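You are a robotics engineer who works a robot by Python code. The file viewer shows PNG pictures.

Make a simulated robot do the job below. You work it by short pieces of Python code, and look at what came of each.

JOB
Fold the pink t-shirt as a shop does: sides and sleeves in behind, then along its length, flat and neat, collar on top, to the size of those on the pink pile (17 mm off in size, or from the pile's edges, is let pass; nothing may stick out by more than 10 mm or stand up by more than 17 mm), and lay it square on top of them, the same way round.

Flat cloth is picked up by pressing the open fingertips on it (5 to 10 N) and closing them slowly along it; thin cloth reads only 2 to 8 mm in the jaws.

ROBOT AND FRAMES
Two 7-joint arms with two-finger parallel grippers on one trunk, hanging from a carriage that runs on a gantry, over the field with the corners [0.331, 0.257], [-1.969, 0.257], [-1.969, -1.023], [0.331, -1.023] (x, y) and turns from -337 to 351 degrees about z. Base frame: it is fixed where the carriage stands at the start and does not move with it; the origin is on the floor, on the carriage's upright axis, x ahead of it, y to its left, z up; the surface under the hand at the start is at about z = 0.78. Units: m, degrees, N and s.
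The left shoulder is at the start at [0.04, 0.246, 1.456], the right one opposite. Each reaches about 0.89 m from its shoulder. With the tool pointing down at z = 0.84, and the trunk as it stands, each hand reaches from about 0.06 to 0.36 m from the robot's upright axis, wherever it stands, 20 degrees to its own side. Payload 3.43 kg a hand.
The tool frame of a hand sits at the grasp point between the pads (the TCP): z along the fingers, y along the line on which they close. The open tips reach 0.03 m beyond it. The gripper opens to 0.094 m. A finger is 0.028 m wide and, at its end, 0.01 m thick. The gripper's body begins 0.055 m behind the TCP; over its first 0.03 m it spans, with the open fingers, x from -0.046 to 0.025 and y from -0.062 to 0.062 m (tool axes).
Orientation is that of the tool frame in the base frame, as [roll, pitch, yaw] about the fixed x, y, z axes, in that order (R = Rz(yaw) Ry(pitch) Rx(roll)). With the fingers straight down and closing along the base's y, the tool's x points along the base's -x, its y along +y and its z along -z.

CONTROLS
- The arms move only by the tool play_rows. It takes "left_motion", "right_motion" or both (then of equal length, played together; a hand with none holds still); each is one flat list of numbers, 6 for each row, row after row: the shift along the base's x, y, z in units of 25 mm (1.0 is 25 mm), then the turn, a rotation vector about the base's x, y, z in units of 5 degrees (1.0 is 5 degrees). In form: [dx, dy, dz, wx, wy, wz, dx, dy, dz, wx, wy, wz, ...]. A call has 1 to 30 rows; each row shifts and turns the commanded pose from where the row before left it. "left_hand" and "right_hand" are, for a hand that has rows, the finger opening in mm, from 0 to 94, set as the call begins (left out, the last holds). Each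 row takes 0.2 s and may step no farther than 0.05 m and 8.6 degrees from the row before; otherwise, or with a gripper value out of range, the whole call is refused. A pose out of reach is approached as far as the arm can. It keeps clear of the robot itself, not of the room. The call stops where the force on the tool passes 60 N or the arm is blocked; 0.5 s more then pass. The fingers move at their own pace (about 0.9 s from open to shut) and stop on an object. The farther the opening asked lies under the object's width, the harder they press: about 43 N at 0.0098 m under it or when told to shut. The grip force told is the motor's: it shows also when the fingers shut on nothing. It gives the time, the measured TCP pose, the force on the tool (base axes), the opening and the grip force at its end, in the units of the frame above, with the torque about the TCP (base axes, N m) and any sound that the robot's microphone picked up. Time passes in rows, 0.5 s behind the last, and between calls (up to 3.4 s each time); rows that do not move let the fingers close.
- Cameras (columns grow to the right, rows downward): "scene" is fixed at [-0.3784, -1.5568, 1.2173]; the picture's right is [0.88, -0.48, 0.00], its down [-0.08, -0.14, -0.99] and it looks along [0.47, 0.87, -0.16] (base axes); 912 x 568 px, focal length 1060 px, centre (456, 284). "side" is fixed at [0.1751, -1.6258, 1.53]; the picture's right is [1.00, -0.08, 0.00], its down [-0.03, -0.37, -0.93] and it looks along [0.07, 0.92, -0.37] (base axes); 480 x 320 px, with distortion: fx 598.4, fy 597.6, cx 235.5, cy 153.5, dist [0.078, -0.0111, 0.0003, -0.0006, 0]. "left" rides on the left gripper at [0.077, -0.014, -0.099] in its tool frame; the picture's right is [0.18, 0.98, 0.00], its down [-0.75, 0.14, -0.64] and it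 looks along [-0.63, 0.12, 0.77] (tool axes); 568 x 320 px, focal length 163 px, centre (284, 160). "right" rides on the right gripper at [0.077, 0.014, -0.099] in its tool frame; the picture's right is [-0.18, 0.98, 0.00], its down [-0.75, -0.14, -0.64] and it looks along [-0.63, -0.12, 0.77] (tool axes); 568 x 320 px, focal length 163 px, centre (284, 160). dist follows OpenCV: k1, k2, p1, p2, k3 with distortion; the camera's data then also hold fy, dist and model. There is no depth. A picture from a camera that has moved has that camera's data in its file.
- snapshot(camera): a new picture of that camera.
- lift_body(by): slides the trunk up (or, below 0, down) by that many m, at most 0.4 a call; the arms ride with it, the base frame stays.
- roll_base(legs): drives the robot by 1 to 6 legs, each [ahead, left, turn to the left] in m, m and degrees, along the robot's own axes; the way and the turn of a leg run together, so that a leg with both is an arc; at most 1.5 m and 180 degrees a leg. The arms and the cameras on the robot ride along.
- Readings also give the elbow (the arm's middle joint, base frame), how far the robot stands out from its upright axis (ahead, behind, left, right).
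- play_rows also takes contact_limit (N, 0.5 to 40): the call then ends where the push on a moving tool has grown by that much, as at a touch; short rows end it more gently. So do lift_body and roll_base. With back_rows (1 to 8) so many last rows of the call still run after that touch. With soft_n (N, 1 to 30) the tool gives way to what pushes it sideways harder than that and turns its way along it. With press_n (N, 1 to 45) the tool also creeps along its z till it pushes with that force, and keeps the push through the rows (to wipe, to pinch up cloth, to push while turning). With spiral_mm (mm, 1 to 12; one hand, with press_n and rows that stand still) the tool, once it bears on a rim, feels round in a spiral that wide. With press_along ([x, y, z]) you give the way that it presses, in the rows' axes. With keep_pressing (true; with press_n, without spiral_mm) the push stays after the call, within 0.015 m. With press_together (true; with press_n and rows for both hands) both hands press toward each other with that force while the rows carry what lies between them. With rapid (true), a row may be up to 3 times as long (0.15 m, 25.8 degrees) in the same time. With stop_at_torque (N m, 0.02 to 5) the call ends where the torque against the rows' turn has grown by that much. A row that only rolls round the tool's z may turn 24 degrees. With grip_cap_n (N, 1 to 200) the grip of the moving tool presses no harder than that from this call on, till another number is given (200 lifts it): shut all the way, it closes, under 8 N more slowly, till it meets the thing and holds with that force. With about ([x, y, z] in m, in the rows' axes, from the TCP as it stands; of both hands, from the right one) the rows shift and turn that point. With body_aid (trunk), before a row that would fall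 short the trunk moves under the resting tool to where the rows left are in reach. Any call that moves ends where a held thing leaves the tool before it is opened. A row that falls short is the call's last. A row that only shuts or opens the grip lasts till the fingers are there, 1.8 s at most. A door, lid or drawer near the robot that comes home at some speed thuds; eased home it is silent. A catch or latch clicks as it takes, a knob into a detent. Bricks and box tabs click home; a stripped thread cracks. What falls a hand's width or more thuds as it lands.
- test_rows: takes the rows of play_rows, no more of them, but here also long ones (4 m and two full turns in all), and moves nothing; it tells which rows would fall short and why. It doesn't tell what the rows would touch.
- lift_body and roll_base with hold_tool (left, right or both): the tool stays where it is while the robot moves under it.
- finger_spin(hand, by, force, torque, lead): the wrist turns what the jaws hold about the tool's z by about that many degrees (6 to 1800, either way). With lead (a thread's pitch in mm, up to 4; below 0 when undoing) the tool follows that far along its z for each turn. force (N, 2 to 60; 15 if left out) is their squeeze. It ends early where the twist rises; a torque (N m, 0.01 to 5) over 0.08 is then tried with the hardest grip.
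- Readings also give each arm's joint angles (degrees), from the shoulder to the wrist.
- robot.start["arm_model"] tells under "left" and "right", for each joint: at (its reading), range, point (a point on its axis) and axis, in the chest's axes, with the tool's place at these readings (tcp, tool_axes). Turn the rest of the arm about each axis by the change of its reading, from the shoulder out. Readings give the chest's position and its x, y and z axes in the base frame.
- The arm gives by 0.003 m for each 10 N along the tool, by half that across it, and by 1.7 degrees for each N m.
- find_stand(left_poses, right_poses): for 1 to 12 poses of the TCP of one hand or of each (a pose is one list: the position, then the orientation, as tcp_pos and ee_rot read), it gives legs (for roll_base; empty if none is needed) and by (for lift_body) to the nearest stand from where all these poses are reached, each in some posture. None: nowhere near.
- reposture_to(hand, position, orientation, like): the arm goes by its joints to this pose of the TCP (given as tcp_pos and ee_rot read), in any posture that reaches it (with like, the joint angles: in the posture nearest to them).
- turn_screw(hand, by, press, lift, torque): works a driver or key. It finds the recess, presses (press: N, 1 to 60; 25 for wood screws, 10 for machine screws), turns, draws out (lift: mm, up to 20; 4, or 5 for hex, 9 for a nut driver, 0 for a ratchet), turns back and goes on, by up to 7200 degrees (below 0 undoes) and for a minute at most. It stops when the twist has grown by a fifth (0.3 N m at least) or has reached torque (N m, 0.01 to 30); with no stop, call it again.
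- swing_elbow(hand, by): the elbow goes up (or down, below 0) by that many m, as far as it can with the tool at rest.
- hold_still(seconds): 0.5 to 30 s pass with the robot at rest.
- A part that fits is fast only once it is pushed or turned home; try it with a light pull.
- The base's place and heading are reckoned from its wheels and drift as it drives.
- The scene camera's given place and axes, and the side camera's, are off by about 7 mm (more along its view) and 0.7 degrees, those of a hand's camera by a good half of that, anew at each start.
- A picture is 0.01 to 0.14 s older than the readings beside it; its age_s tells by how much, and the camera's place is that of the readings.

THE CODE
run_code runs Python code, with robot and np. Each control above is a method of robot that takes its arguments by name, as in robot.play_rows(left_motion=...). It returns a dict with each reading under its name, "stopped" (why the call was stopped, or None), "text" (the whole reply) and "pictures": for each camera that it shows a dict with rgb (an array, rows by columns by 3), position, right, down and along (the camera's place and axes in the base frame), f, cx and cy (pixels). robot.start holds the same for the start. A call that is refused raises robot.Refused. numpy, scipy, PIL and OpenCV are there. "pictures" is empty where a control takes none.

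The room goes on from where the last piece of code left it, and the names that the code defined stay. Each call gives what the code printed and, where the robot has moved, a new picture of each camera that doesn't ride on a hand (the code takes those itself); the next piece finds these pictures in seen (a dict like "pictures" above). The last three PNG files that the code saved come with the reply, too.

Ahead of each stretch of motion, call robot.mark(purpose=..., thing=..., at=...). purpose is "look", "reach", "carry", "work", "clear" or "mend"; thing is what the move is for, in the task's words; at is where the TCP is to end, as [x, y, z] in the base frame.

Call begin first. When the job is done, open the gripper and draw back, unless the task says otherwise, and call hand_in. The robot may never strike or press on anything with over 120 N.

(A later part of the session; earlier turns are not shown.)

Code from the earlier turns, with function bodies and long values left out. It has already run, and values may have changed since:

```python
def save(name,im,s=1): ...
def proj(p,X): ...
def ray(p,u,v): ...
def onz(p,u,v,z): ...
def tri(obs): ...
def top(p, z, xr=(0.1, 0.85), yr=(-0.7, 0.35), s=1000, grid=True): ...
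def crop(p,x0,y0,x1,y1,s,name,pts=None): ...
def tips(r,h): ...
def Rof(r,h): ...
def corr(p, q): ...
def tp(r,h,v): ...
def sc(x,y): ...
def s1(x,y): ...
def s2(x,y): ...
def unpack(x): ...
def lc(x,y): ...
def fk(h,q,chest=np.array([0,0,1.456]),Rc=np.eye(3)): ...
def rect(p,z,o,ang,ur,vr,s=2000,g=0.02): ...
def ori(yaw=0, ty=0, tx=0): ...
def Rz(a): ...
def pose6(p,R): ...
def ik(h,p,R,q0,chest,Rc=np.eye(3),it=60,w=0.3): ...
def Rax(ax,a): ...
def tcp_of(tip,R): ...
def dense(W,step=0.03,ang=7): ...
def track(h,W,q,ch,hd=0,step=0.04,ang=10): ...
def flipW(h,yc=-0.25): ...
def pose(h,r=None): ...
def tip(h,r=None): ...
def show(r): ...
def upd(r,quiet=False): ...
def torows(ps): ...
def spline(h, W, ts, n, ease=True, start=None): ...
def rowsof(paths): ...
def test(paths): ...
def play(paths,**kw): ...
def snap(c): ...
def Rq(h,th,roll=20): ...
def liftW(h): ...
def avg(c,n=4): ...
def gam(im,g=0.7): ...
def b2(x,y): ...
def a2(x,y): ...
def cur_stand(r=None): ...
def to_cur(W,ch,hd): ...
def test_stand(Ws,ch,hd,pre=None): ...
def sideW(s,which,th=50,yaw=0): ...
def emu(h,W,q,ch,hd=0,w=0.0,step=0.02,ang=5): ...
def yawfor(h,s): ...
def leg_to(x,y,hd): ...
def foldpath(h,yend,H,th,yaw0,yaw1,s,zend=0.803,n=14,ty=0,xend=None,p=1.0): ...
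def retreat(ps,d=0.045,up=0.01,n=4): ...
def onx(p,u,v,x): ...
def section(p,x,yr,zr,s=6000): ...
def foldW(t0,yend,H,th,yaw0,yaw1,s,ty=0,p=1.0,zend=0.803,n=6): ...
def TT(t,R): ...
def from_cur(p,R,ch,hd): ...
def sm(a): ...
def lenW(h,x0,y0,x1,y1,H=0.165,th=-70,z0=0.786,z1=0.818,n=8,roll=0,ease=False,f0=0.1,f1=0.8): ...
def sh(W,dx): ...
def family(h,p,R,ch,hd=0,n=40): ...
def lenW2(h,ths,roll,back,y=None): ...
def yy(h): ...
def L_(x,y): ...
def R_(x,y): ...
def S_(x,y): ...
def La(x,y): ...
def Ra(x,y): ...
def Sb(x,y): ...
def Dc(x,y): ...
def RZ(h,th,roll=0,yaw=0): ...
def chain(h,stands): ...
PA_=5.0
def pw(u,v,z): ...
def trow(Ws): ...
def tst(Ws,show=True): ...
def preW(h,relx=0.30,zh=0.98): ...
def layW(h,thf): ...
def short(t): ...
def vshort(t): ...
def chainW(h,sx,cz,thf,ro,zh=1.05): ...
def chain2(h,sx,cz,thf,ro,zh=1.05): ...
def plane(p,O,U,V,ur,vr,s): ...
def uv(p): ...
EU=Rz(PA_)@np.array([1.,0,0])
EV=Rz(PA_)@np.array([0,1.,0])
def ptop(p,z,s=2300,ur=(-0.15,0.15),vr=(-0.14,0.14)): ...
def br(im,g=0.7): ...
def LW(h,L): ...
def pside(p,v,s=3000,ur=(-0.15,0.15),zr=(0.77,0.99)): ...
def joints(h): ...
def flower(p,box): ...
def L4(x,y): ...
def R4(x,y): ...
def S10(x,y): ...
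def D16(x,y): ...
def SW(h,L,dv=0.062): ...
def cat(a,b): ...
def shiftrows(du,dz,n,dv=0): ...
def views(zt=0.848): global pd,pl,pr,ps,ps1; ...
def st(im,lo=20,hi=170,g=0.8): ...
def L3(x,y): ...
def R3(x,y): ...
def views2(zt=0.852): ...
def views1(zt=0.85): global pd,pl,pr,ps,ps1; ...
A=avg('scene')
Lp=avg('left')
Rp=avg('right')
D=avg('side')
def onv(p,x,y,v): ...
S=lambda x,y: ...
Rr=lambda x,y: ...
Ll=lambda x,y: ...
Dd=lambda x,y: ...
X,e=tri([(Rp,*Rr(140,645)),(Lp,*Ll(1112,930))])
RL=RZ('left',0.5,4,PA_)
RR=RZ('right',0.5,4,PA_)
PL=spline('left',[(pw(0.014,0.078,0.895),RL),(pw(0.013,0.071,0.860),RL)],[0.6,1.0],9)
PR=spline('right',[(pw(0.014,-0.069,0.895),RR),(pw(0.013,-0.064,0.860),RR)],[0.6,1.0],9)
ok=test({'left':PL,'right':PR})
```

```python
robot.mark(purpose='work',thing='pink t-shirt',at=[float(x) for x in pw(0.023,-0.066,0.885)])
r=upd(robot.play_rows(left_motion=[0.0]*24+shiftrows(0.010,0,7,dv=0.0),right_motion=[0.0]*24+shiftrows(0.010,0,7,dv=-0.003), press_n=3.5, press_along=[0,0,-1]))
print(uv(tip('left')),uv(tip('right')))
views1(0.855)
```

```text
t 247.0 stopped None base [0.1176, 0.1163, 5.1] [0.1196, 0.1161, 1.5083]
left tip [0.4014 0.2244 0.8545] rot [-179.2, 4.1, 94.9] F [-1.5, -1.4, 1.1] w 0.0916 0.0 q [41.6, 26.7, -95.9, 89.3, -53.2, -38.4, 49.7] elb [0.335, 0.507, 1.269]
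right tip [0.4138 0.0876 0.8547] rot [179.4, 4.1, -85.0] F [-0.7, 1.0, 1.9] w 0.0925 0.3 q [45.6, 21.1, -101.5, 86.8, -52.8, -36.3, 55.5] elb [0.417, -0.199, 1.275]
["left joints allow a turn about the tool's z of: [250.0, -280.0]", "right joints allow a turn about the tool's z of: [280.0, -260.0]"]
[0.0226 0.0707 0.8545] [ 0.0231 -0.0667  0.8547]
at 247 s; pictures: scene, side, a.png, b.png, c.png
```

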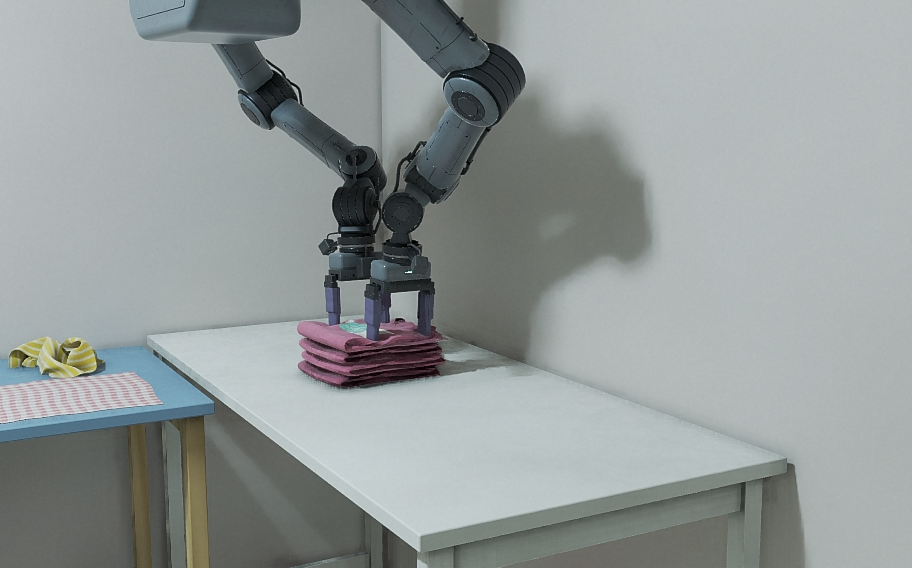

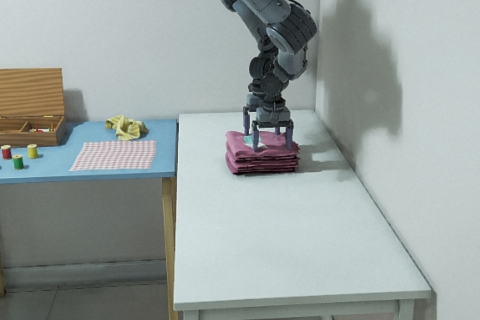

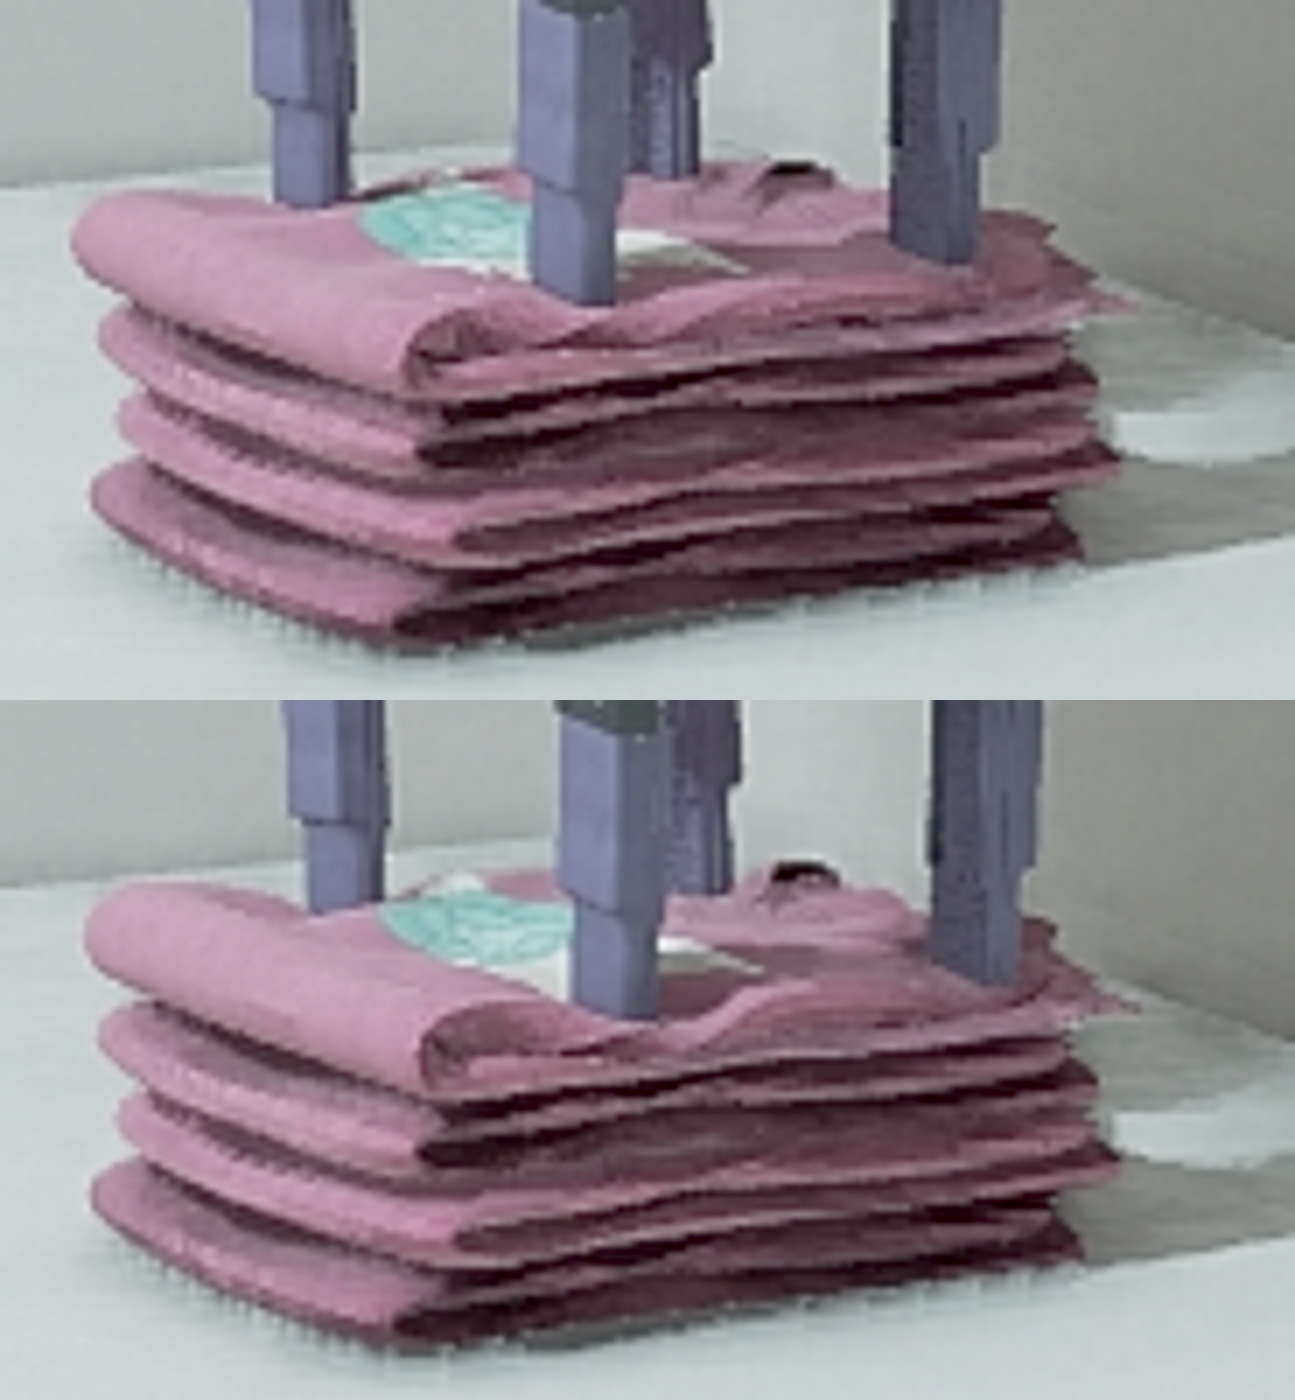

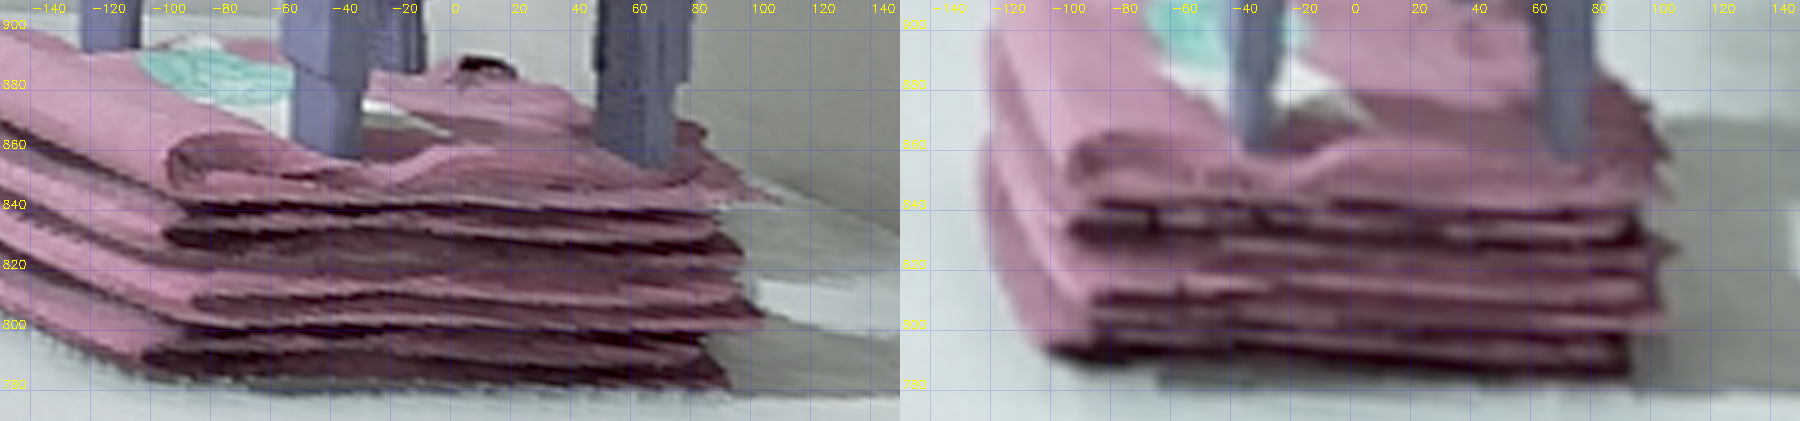

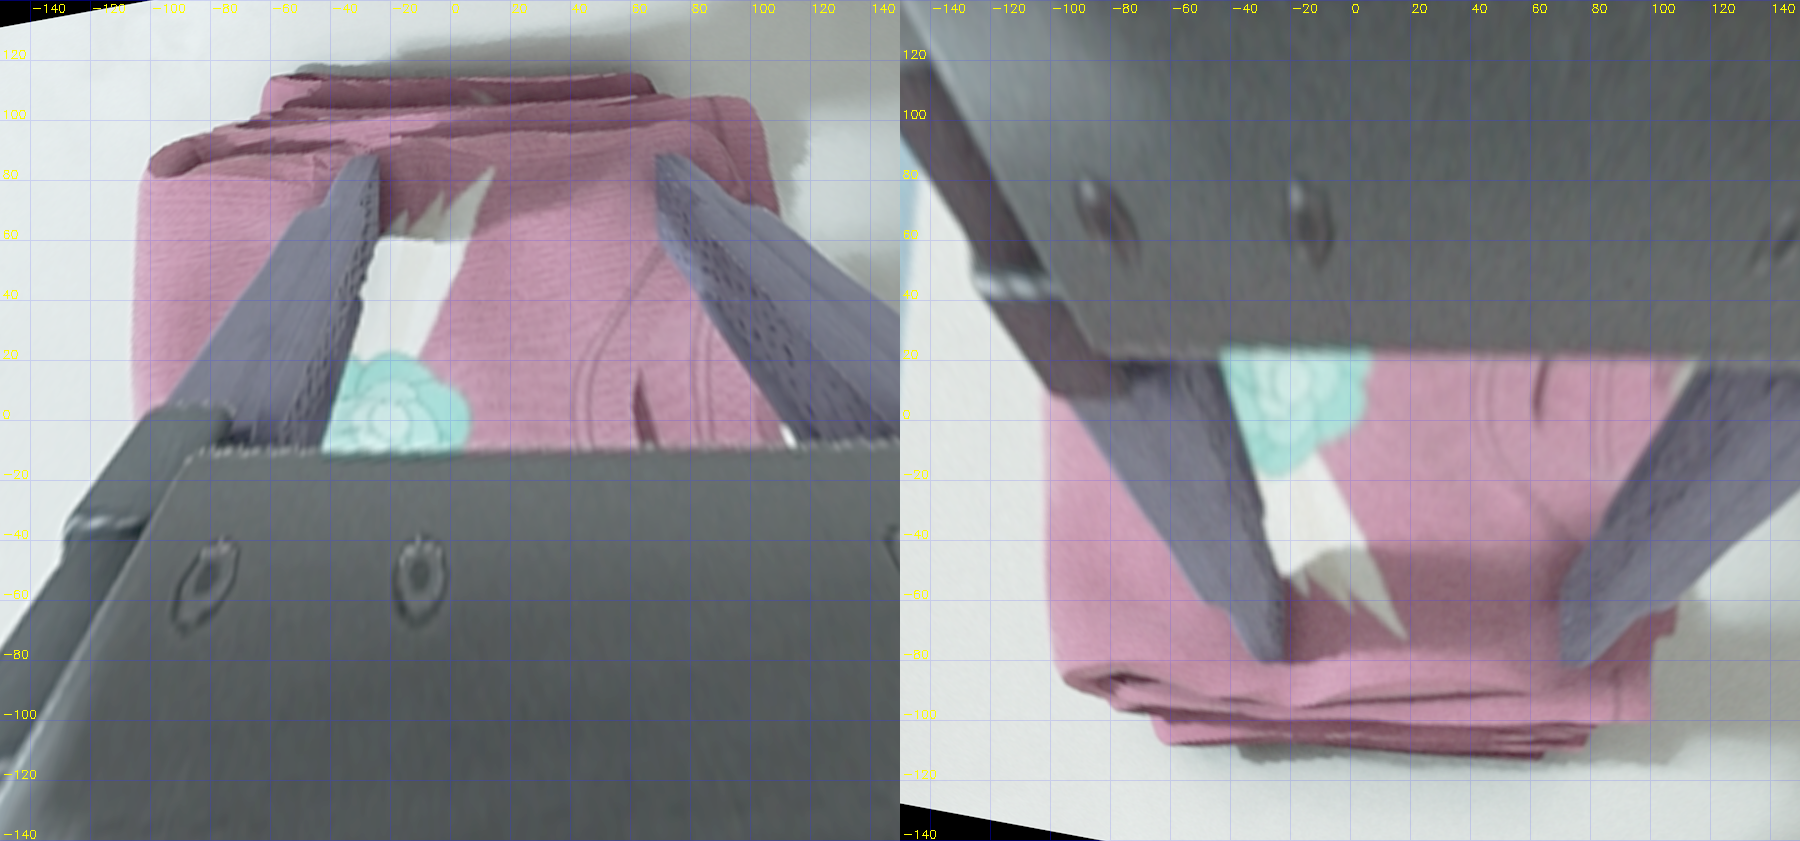

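```python
paths={}
for h,dv in (('left',0.0),('right',-0.002)):
    t=uv(tip(h)); R1=RZ(h,5.0,4,PA_)
    P1=spline(h,[(pw(t[0]-0.001,t[1],t[2]+0.0015),R1)],[1.0],3)
    P2=[P1[-1]]*3
    P3=[(P1[-1][0]+(EU*0.008+EV*dv)*k/6,R1) for k in range(1,7)]
    paths[h]=P1+P2+P3
robot.mark(purpose='work',thing='pink t-shirt',at=[float(x) for x in paths['right'][-1][0]])
r=play(paths,press_n=4.5,press_along=[0,0,-1])
print(uv(tip('left')),uv(tip('right')))
views1(0.855)
```

```text
t 249.9 stopped None base [0.1176, 0.1163, 5.1] [0.1195, 0.1161, 1.5083]
left tip [0.4072 0.2246 0.8553] rot [-175.5, 3.9, 95.6] F [-3.8, -1.9, 3.7] w 0.0915 0.0 q [42.3, 25.1, -93.9, 85.6, -57.5, -33.9, 50.5] elb [0.342, 0.498, 1.27]
right tip [0.4205 0.0864 0.8537] rot [175.3, 3.9, -85.6] F [-1.7, 0.6, 4.3] w 0.0921 0.0 q [46.0, 19.8, -99.5, 82.6, -56.6, -31.0, 55.2] elb [0.42, -0.191, 1.276]
["left joints allow a turn about the tool's z of: [250.0, -280.0]", "right joints allow a turn about the tool's z of: [280.0, -260.0]"]
[0.0284 0.0704 0.8553] [ 0.0296 -0.0684  0.8537]
at 252 s; pictures: scene, side, a.png, b.png, c.png
```

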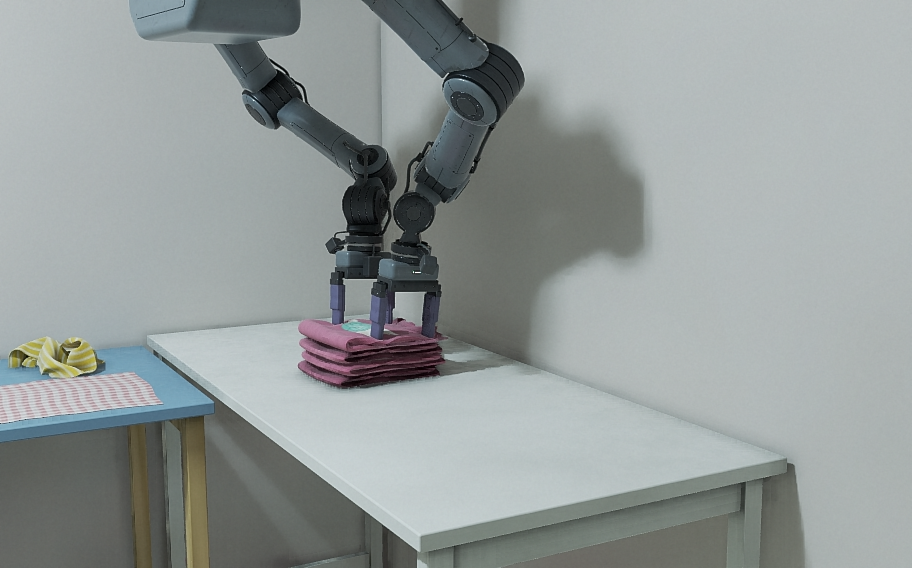

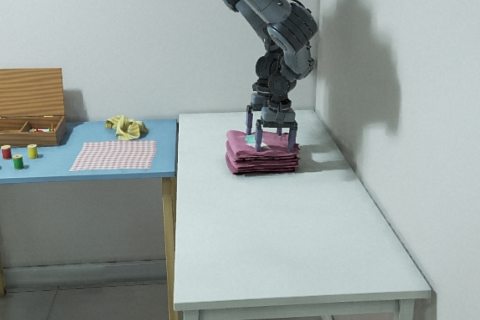

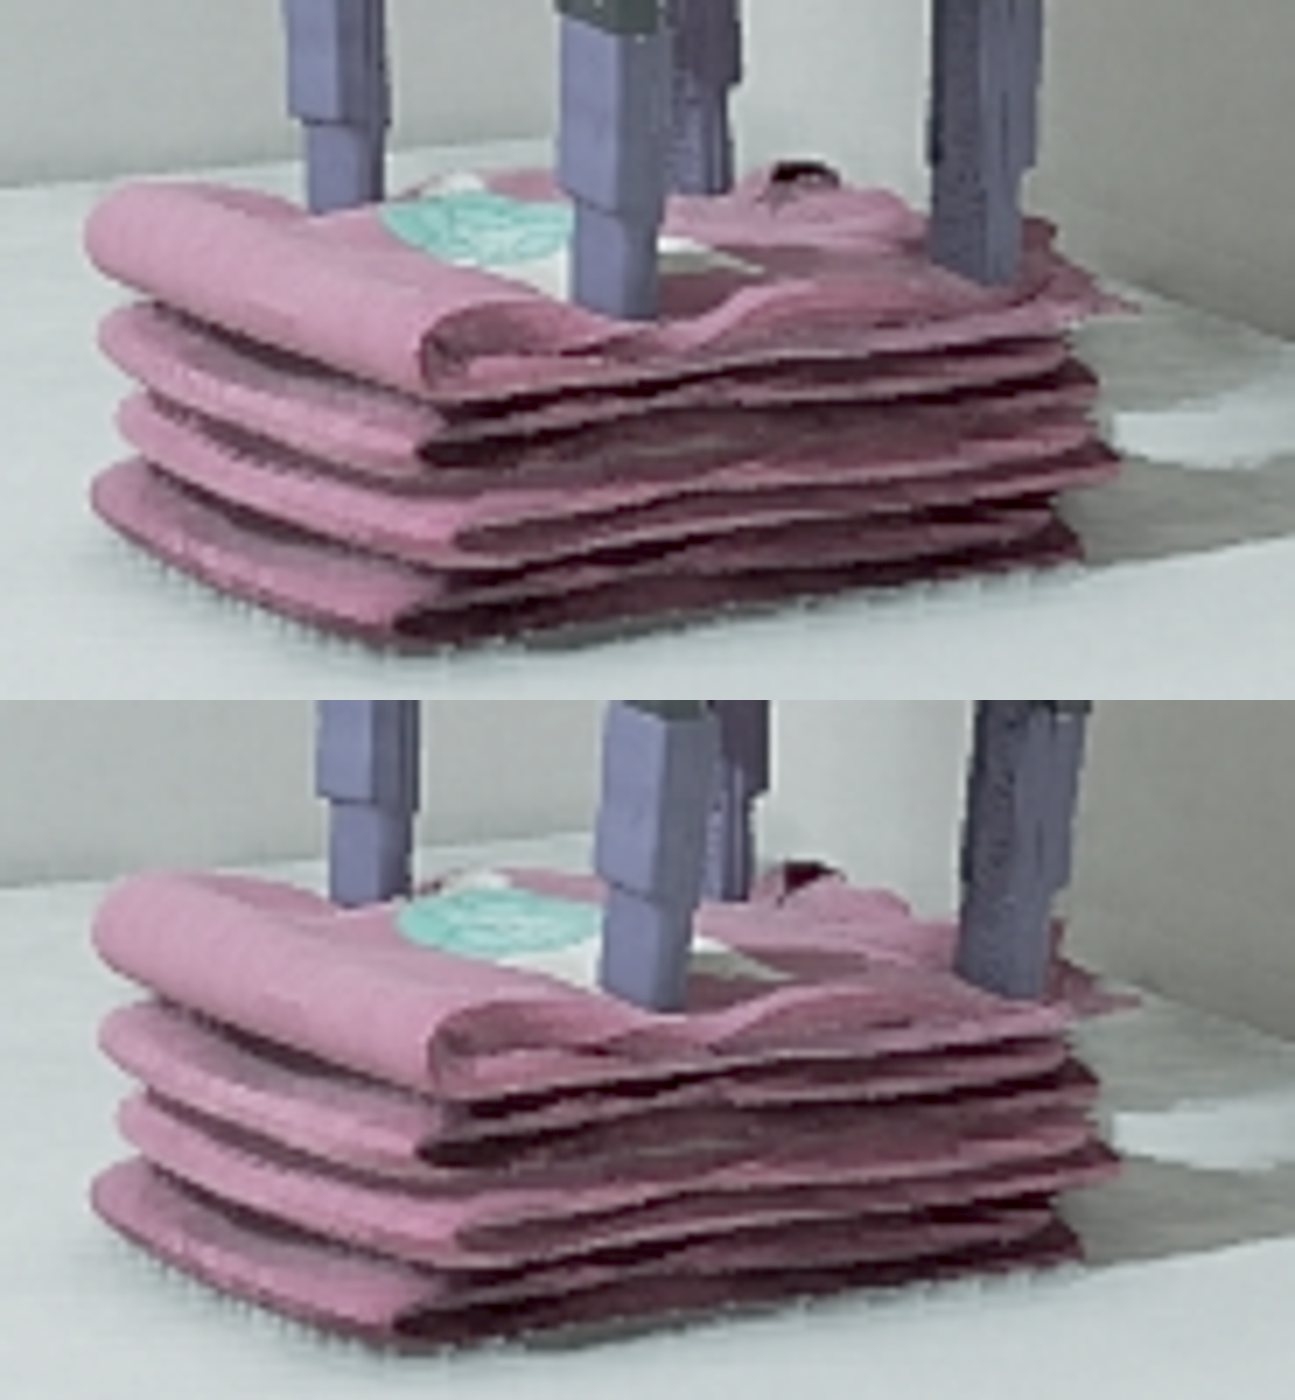

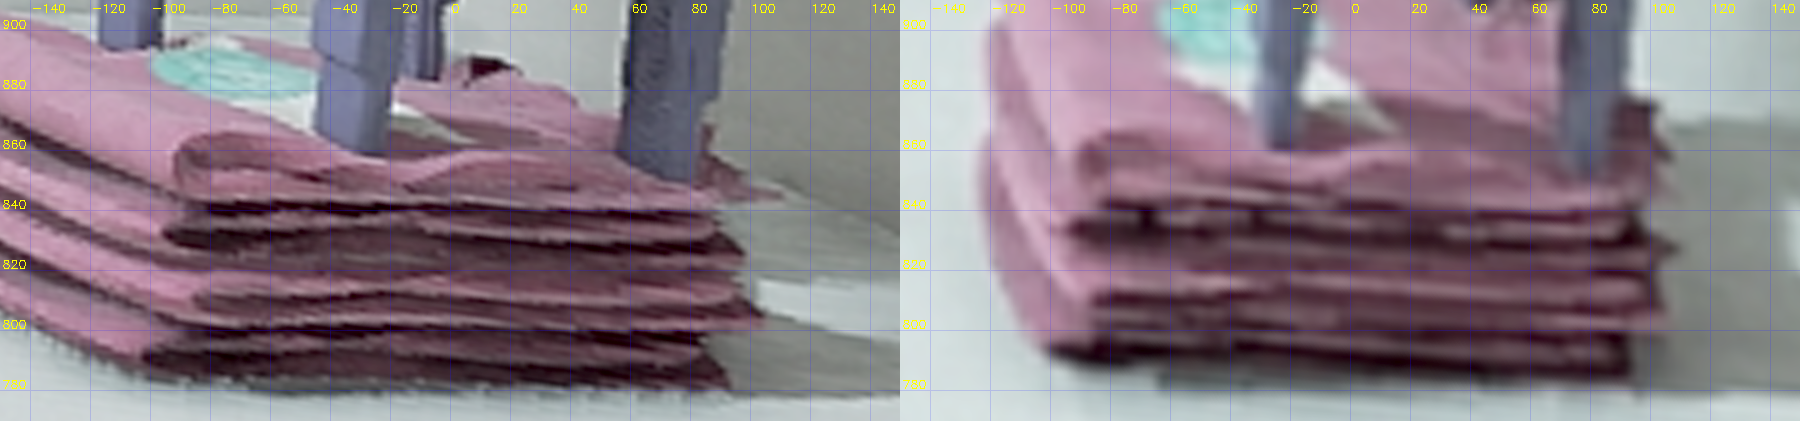

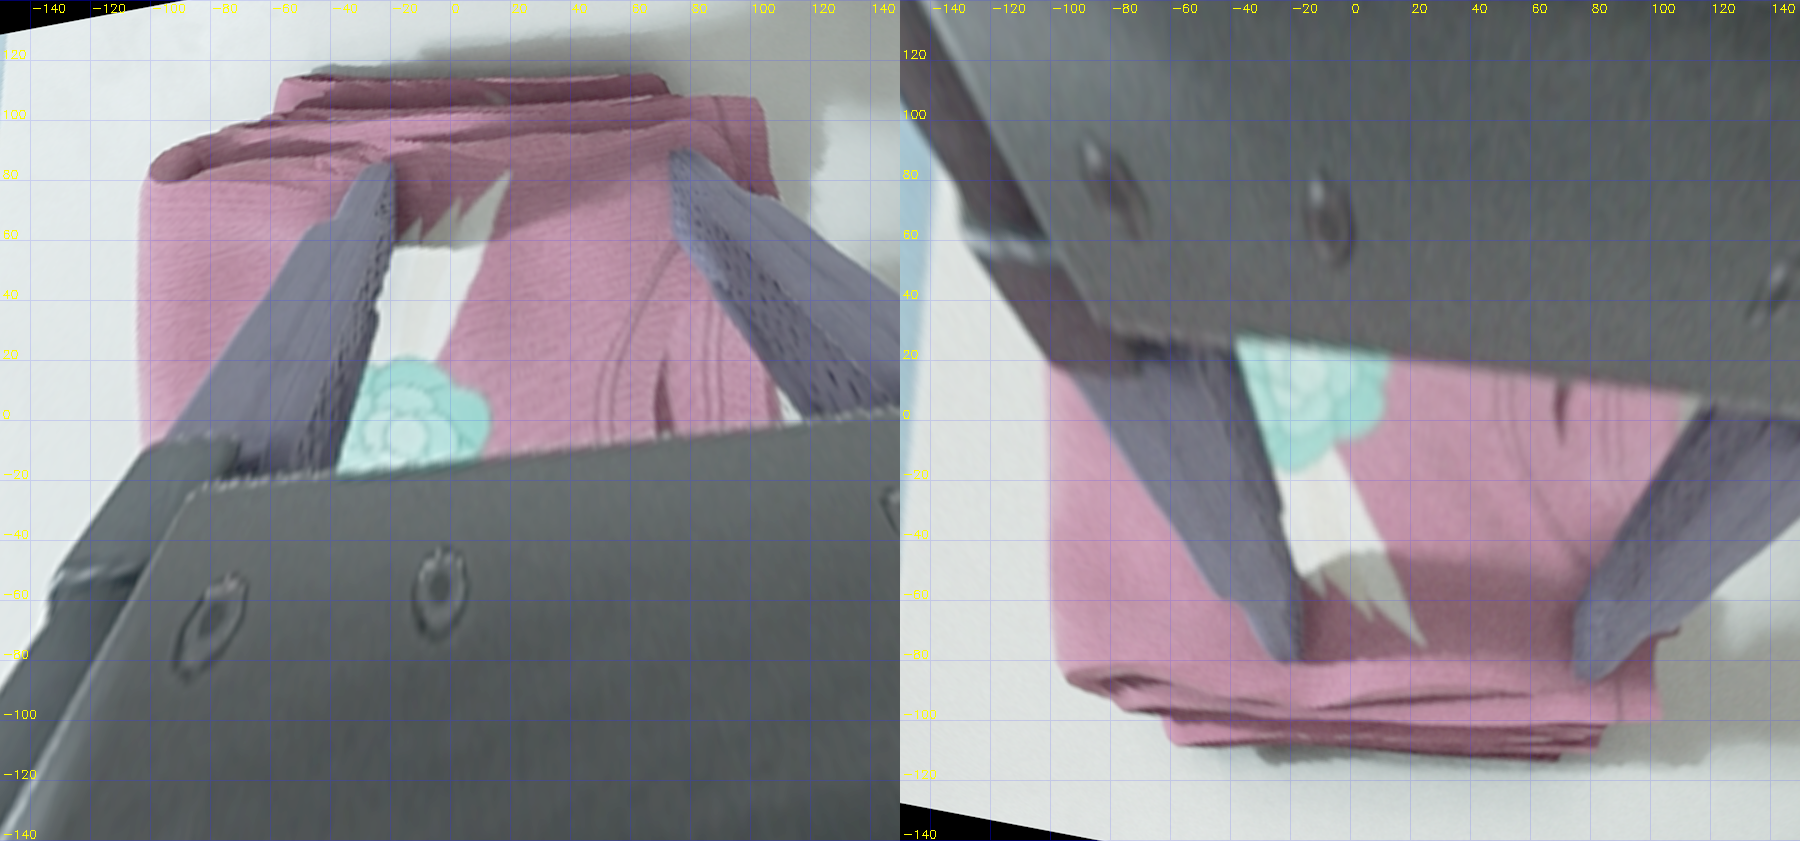

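```python
paths={}
for h,sg in (('left',1),('right',-1)):
    t=uv(tip(h)); R0=pose(h)[1]
    paths[h]=spline(h,[(pw(t[0],t[1],0.876),R0),(pw(t[0]-0.004,t[1]+sg*0.004,0.895),R0),(pw(0.0,sg*0.095,0.935),RZ(h,2,6,PA_))],[0.35,0.55,1.0],8)
if test(paths):
    robot.mark(purpose='clear',thing='pink t-shirt',at=[float(x) for x in paths['right'][-1][0]])
    r=play(paths)
    views2(0.855)
```

```text
every row is in reach
t 256.9 stopped None base [0.1176, 0.1163, 5.1] [0.1198, 0.1161, 1.5083]
left tip [0.3771 0.2468 0.9336] rot [-177.6, 5.9, 95.0] F [1.5, -1.4, 0.2] w 0.0916 0.1 q [43.8, 36.0, -90.8, 107.7, -65.5, -38.6, 60.7] elb [0.326, 0.555, 1.297]
right tip [0.394  0.057  0.9345] rot [177.5, 6.1, -85.2] F [0.5, 1.0, 1.8] w 0.0923 0.0 q [48.5, 31.2, -96.4, 106.1, -64.4, -36.9, 65.6] elb [0.419, -0.255, 1.303]
["left joints allow a turn about the tool's z of: [260.0, -120.0]", "right joints allow a turn about the tool's z of: [120.0, -260.0]"]
at 257 s; pictures: scene, side, a.png, c.png, b.png
```

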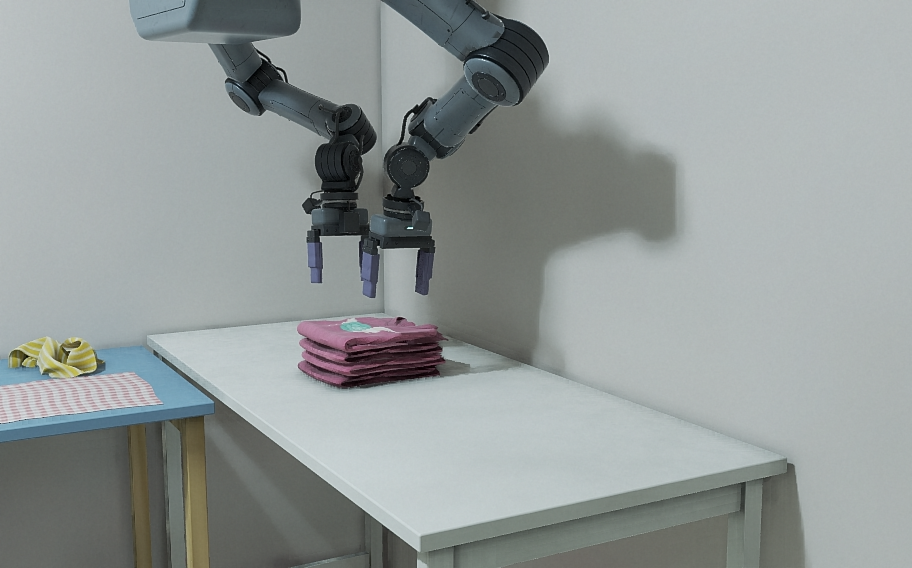

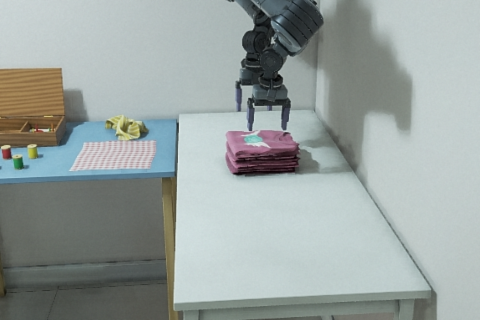

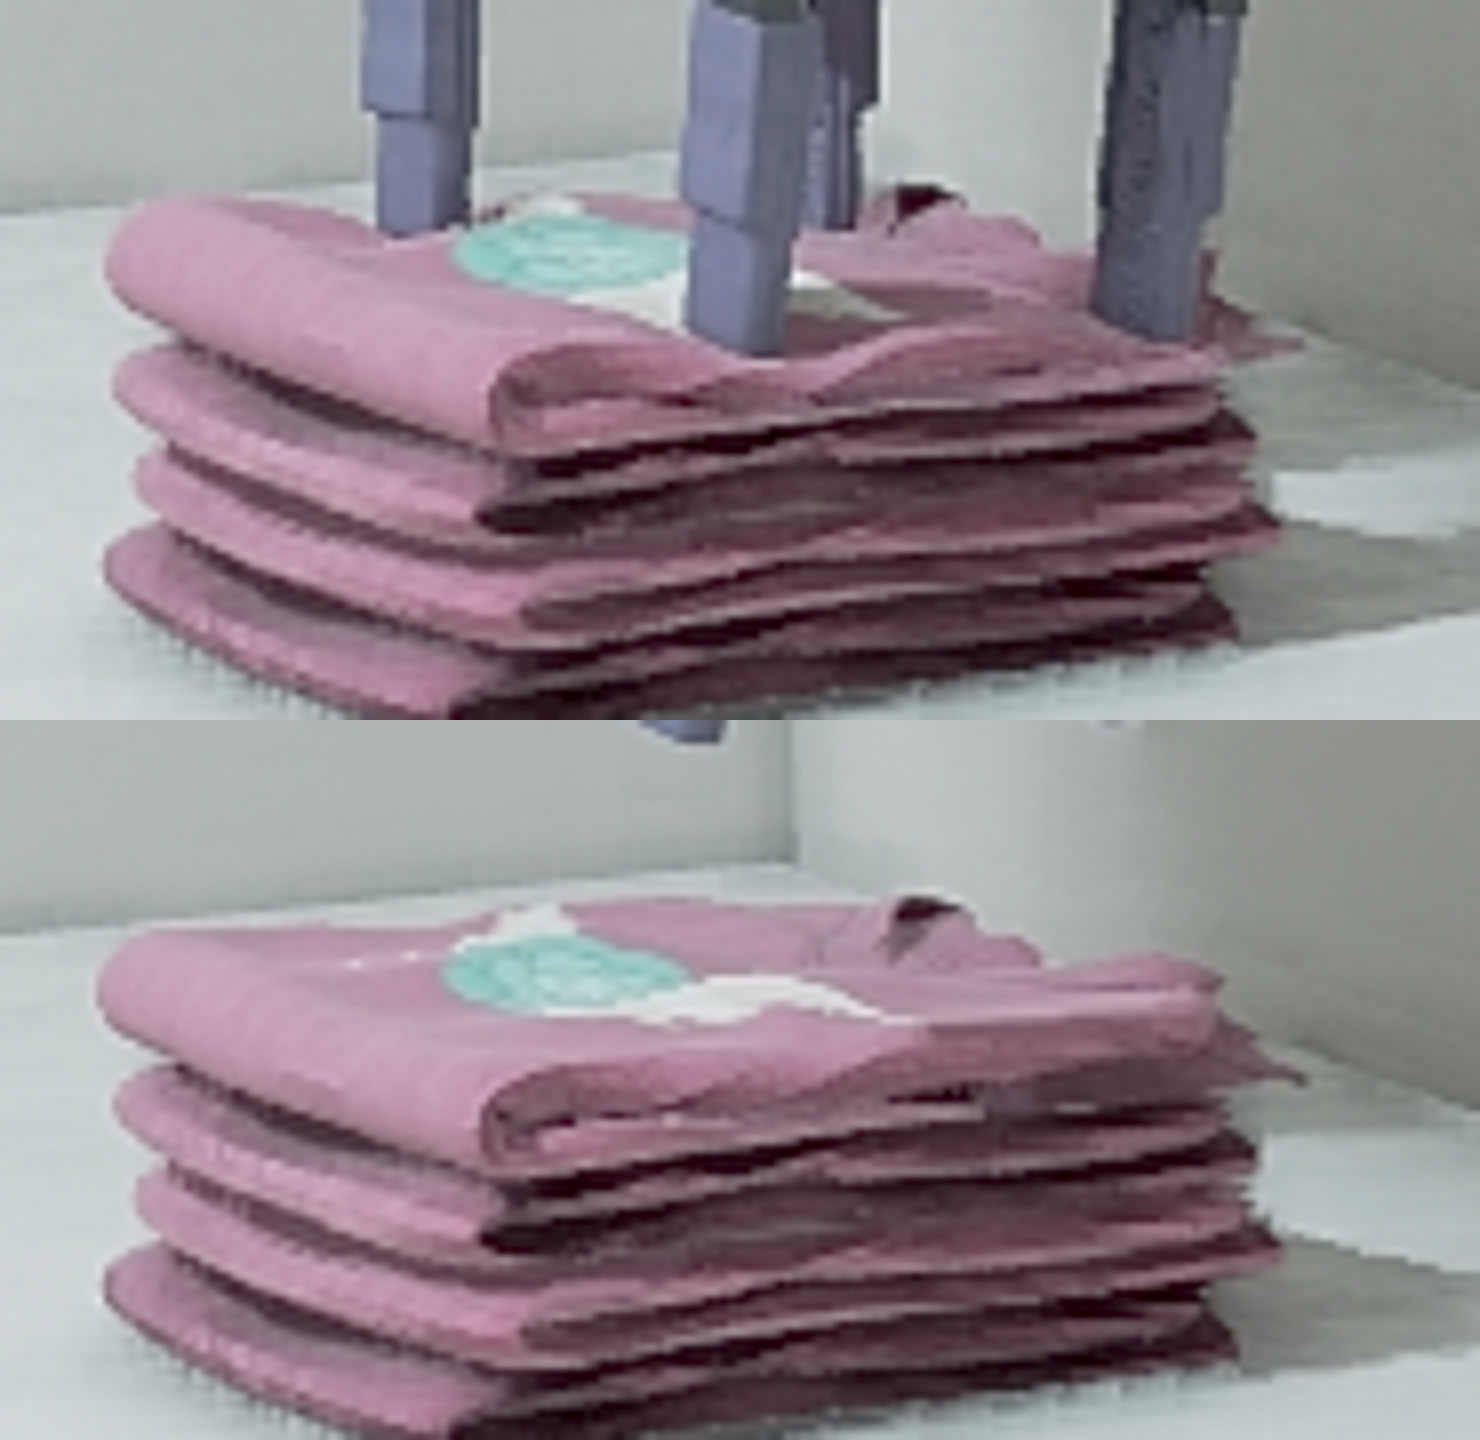

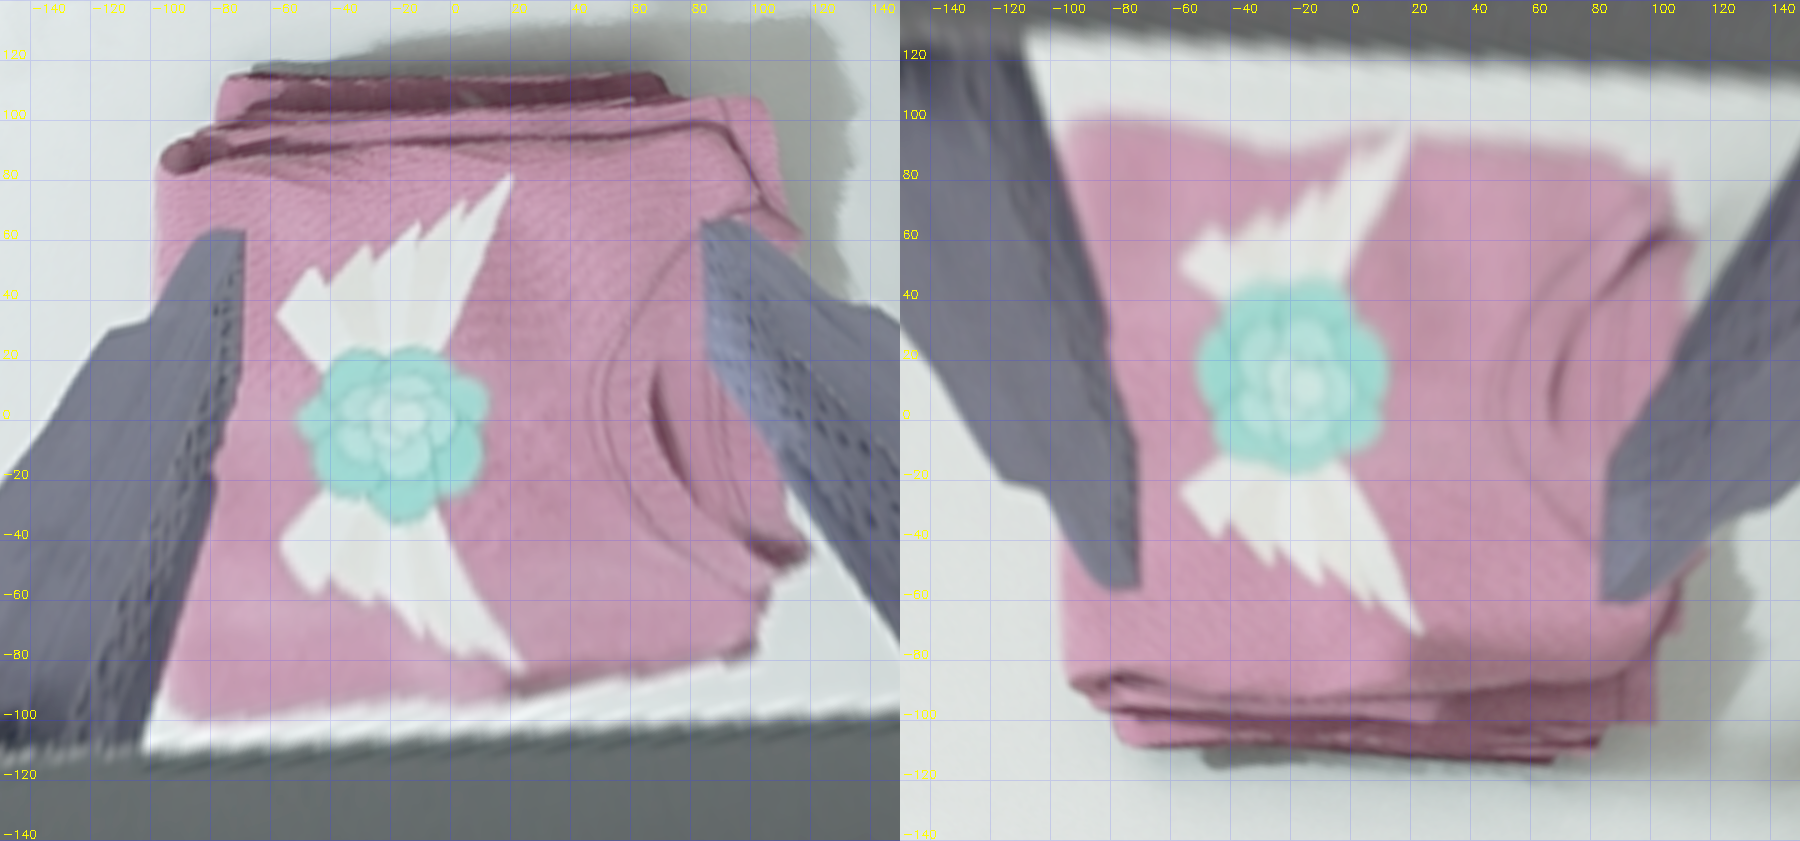

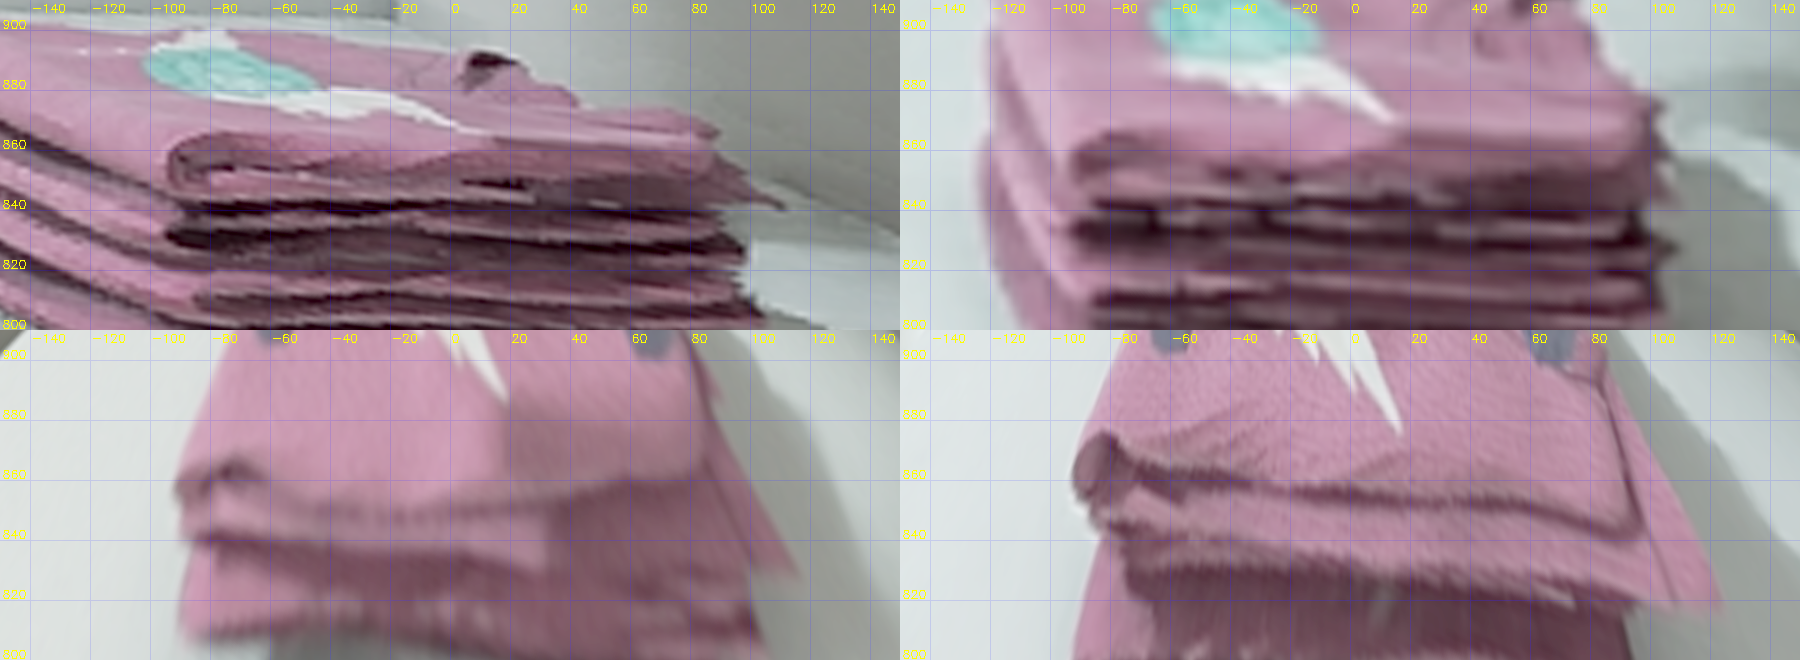

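```python
A=avg('scene'); Lp=avg('left'); Rp=avg('right'); D=avg('side')
save('a.png',st(crop(Lp,195,80,375,215,8,None),30,200))
save('b.png',st(crop(Rp,195,80,375,215,8,None),50,220))
save('c.png',br(crop(A,285,305,455,365,10,None)))
```

```text
at 257 s; pictures: a.png, b.png, c.png
```

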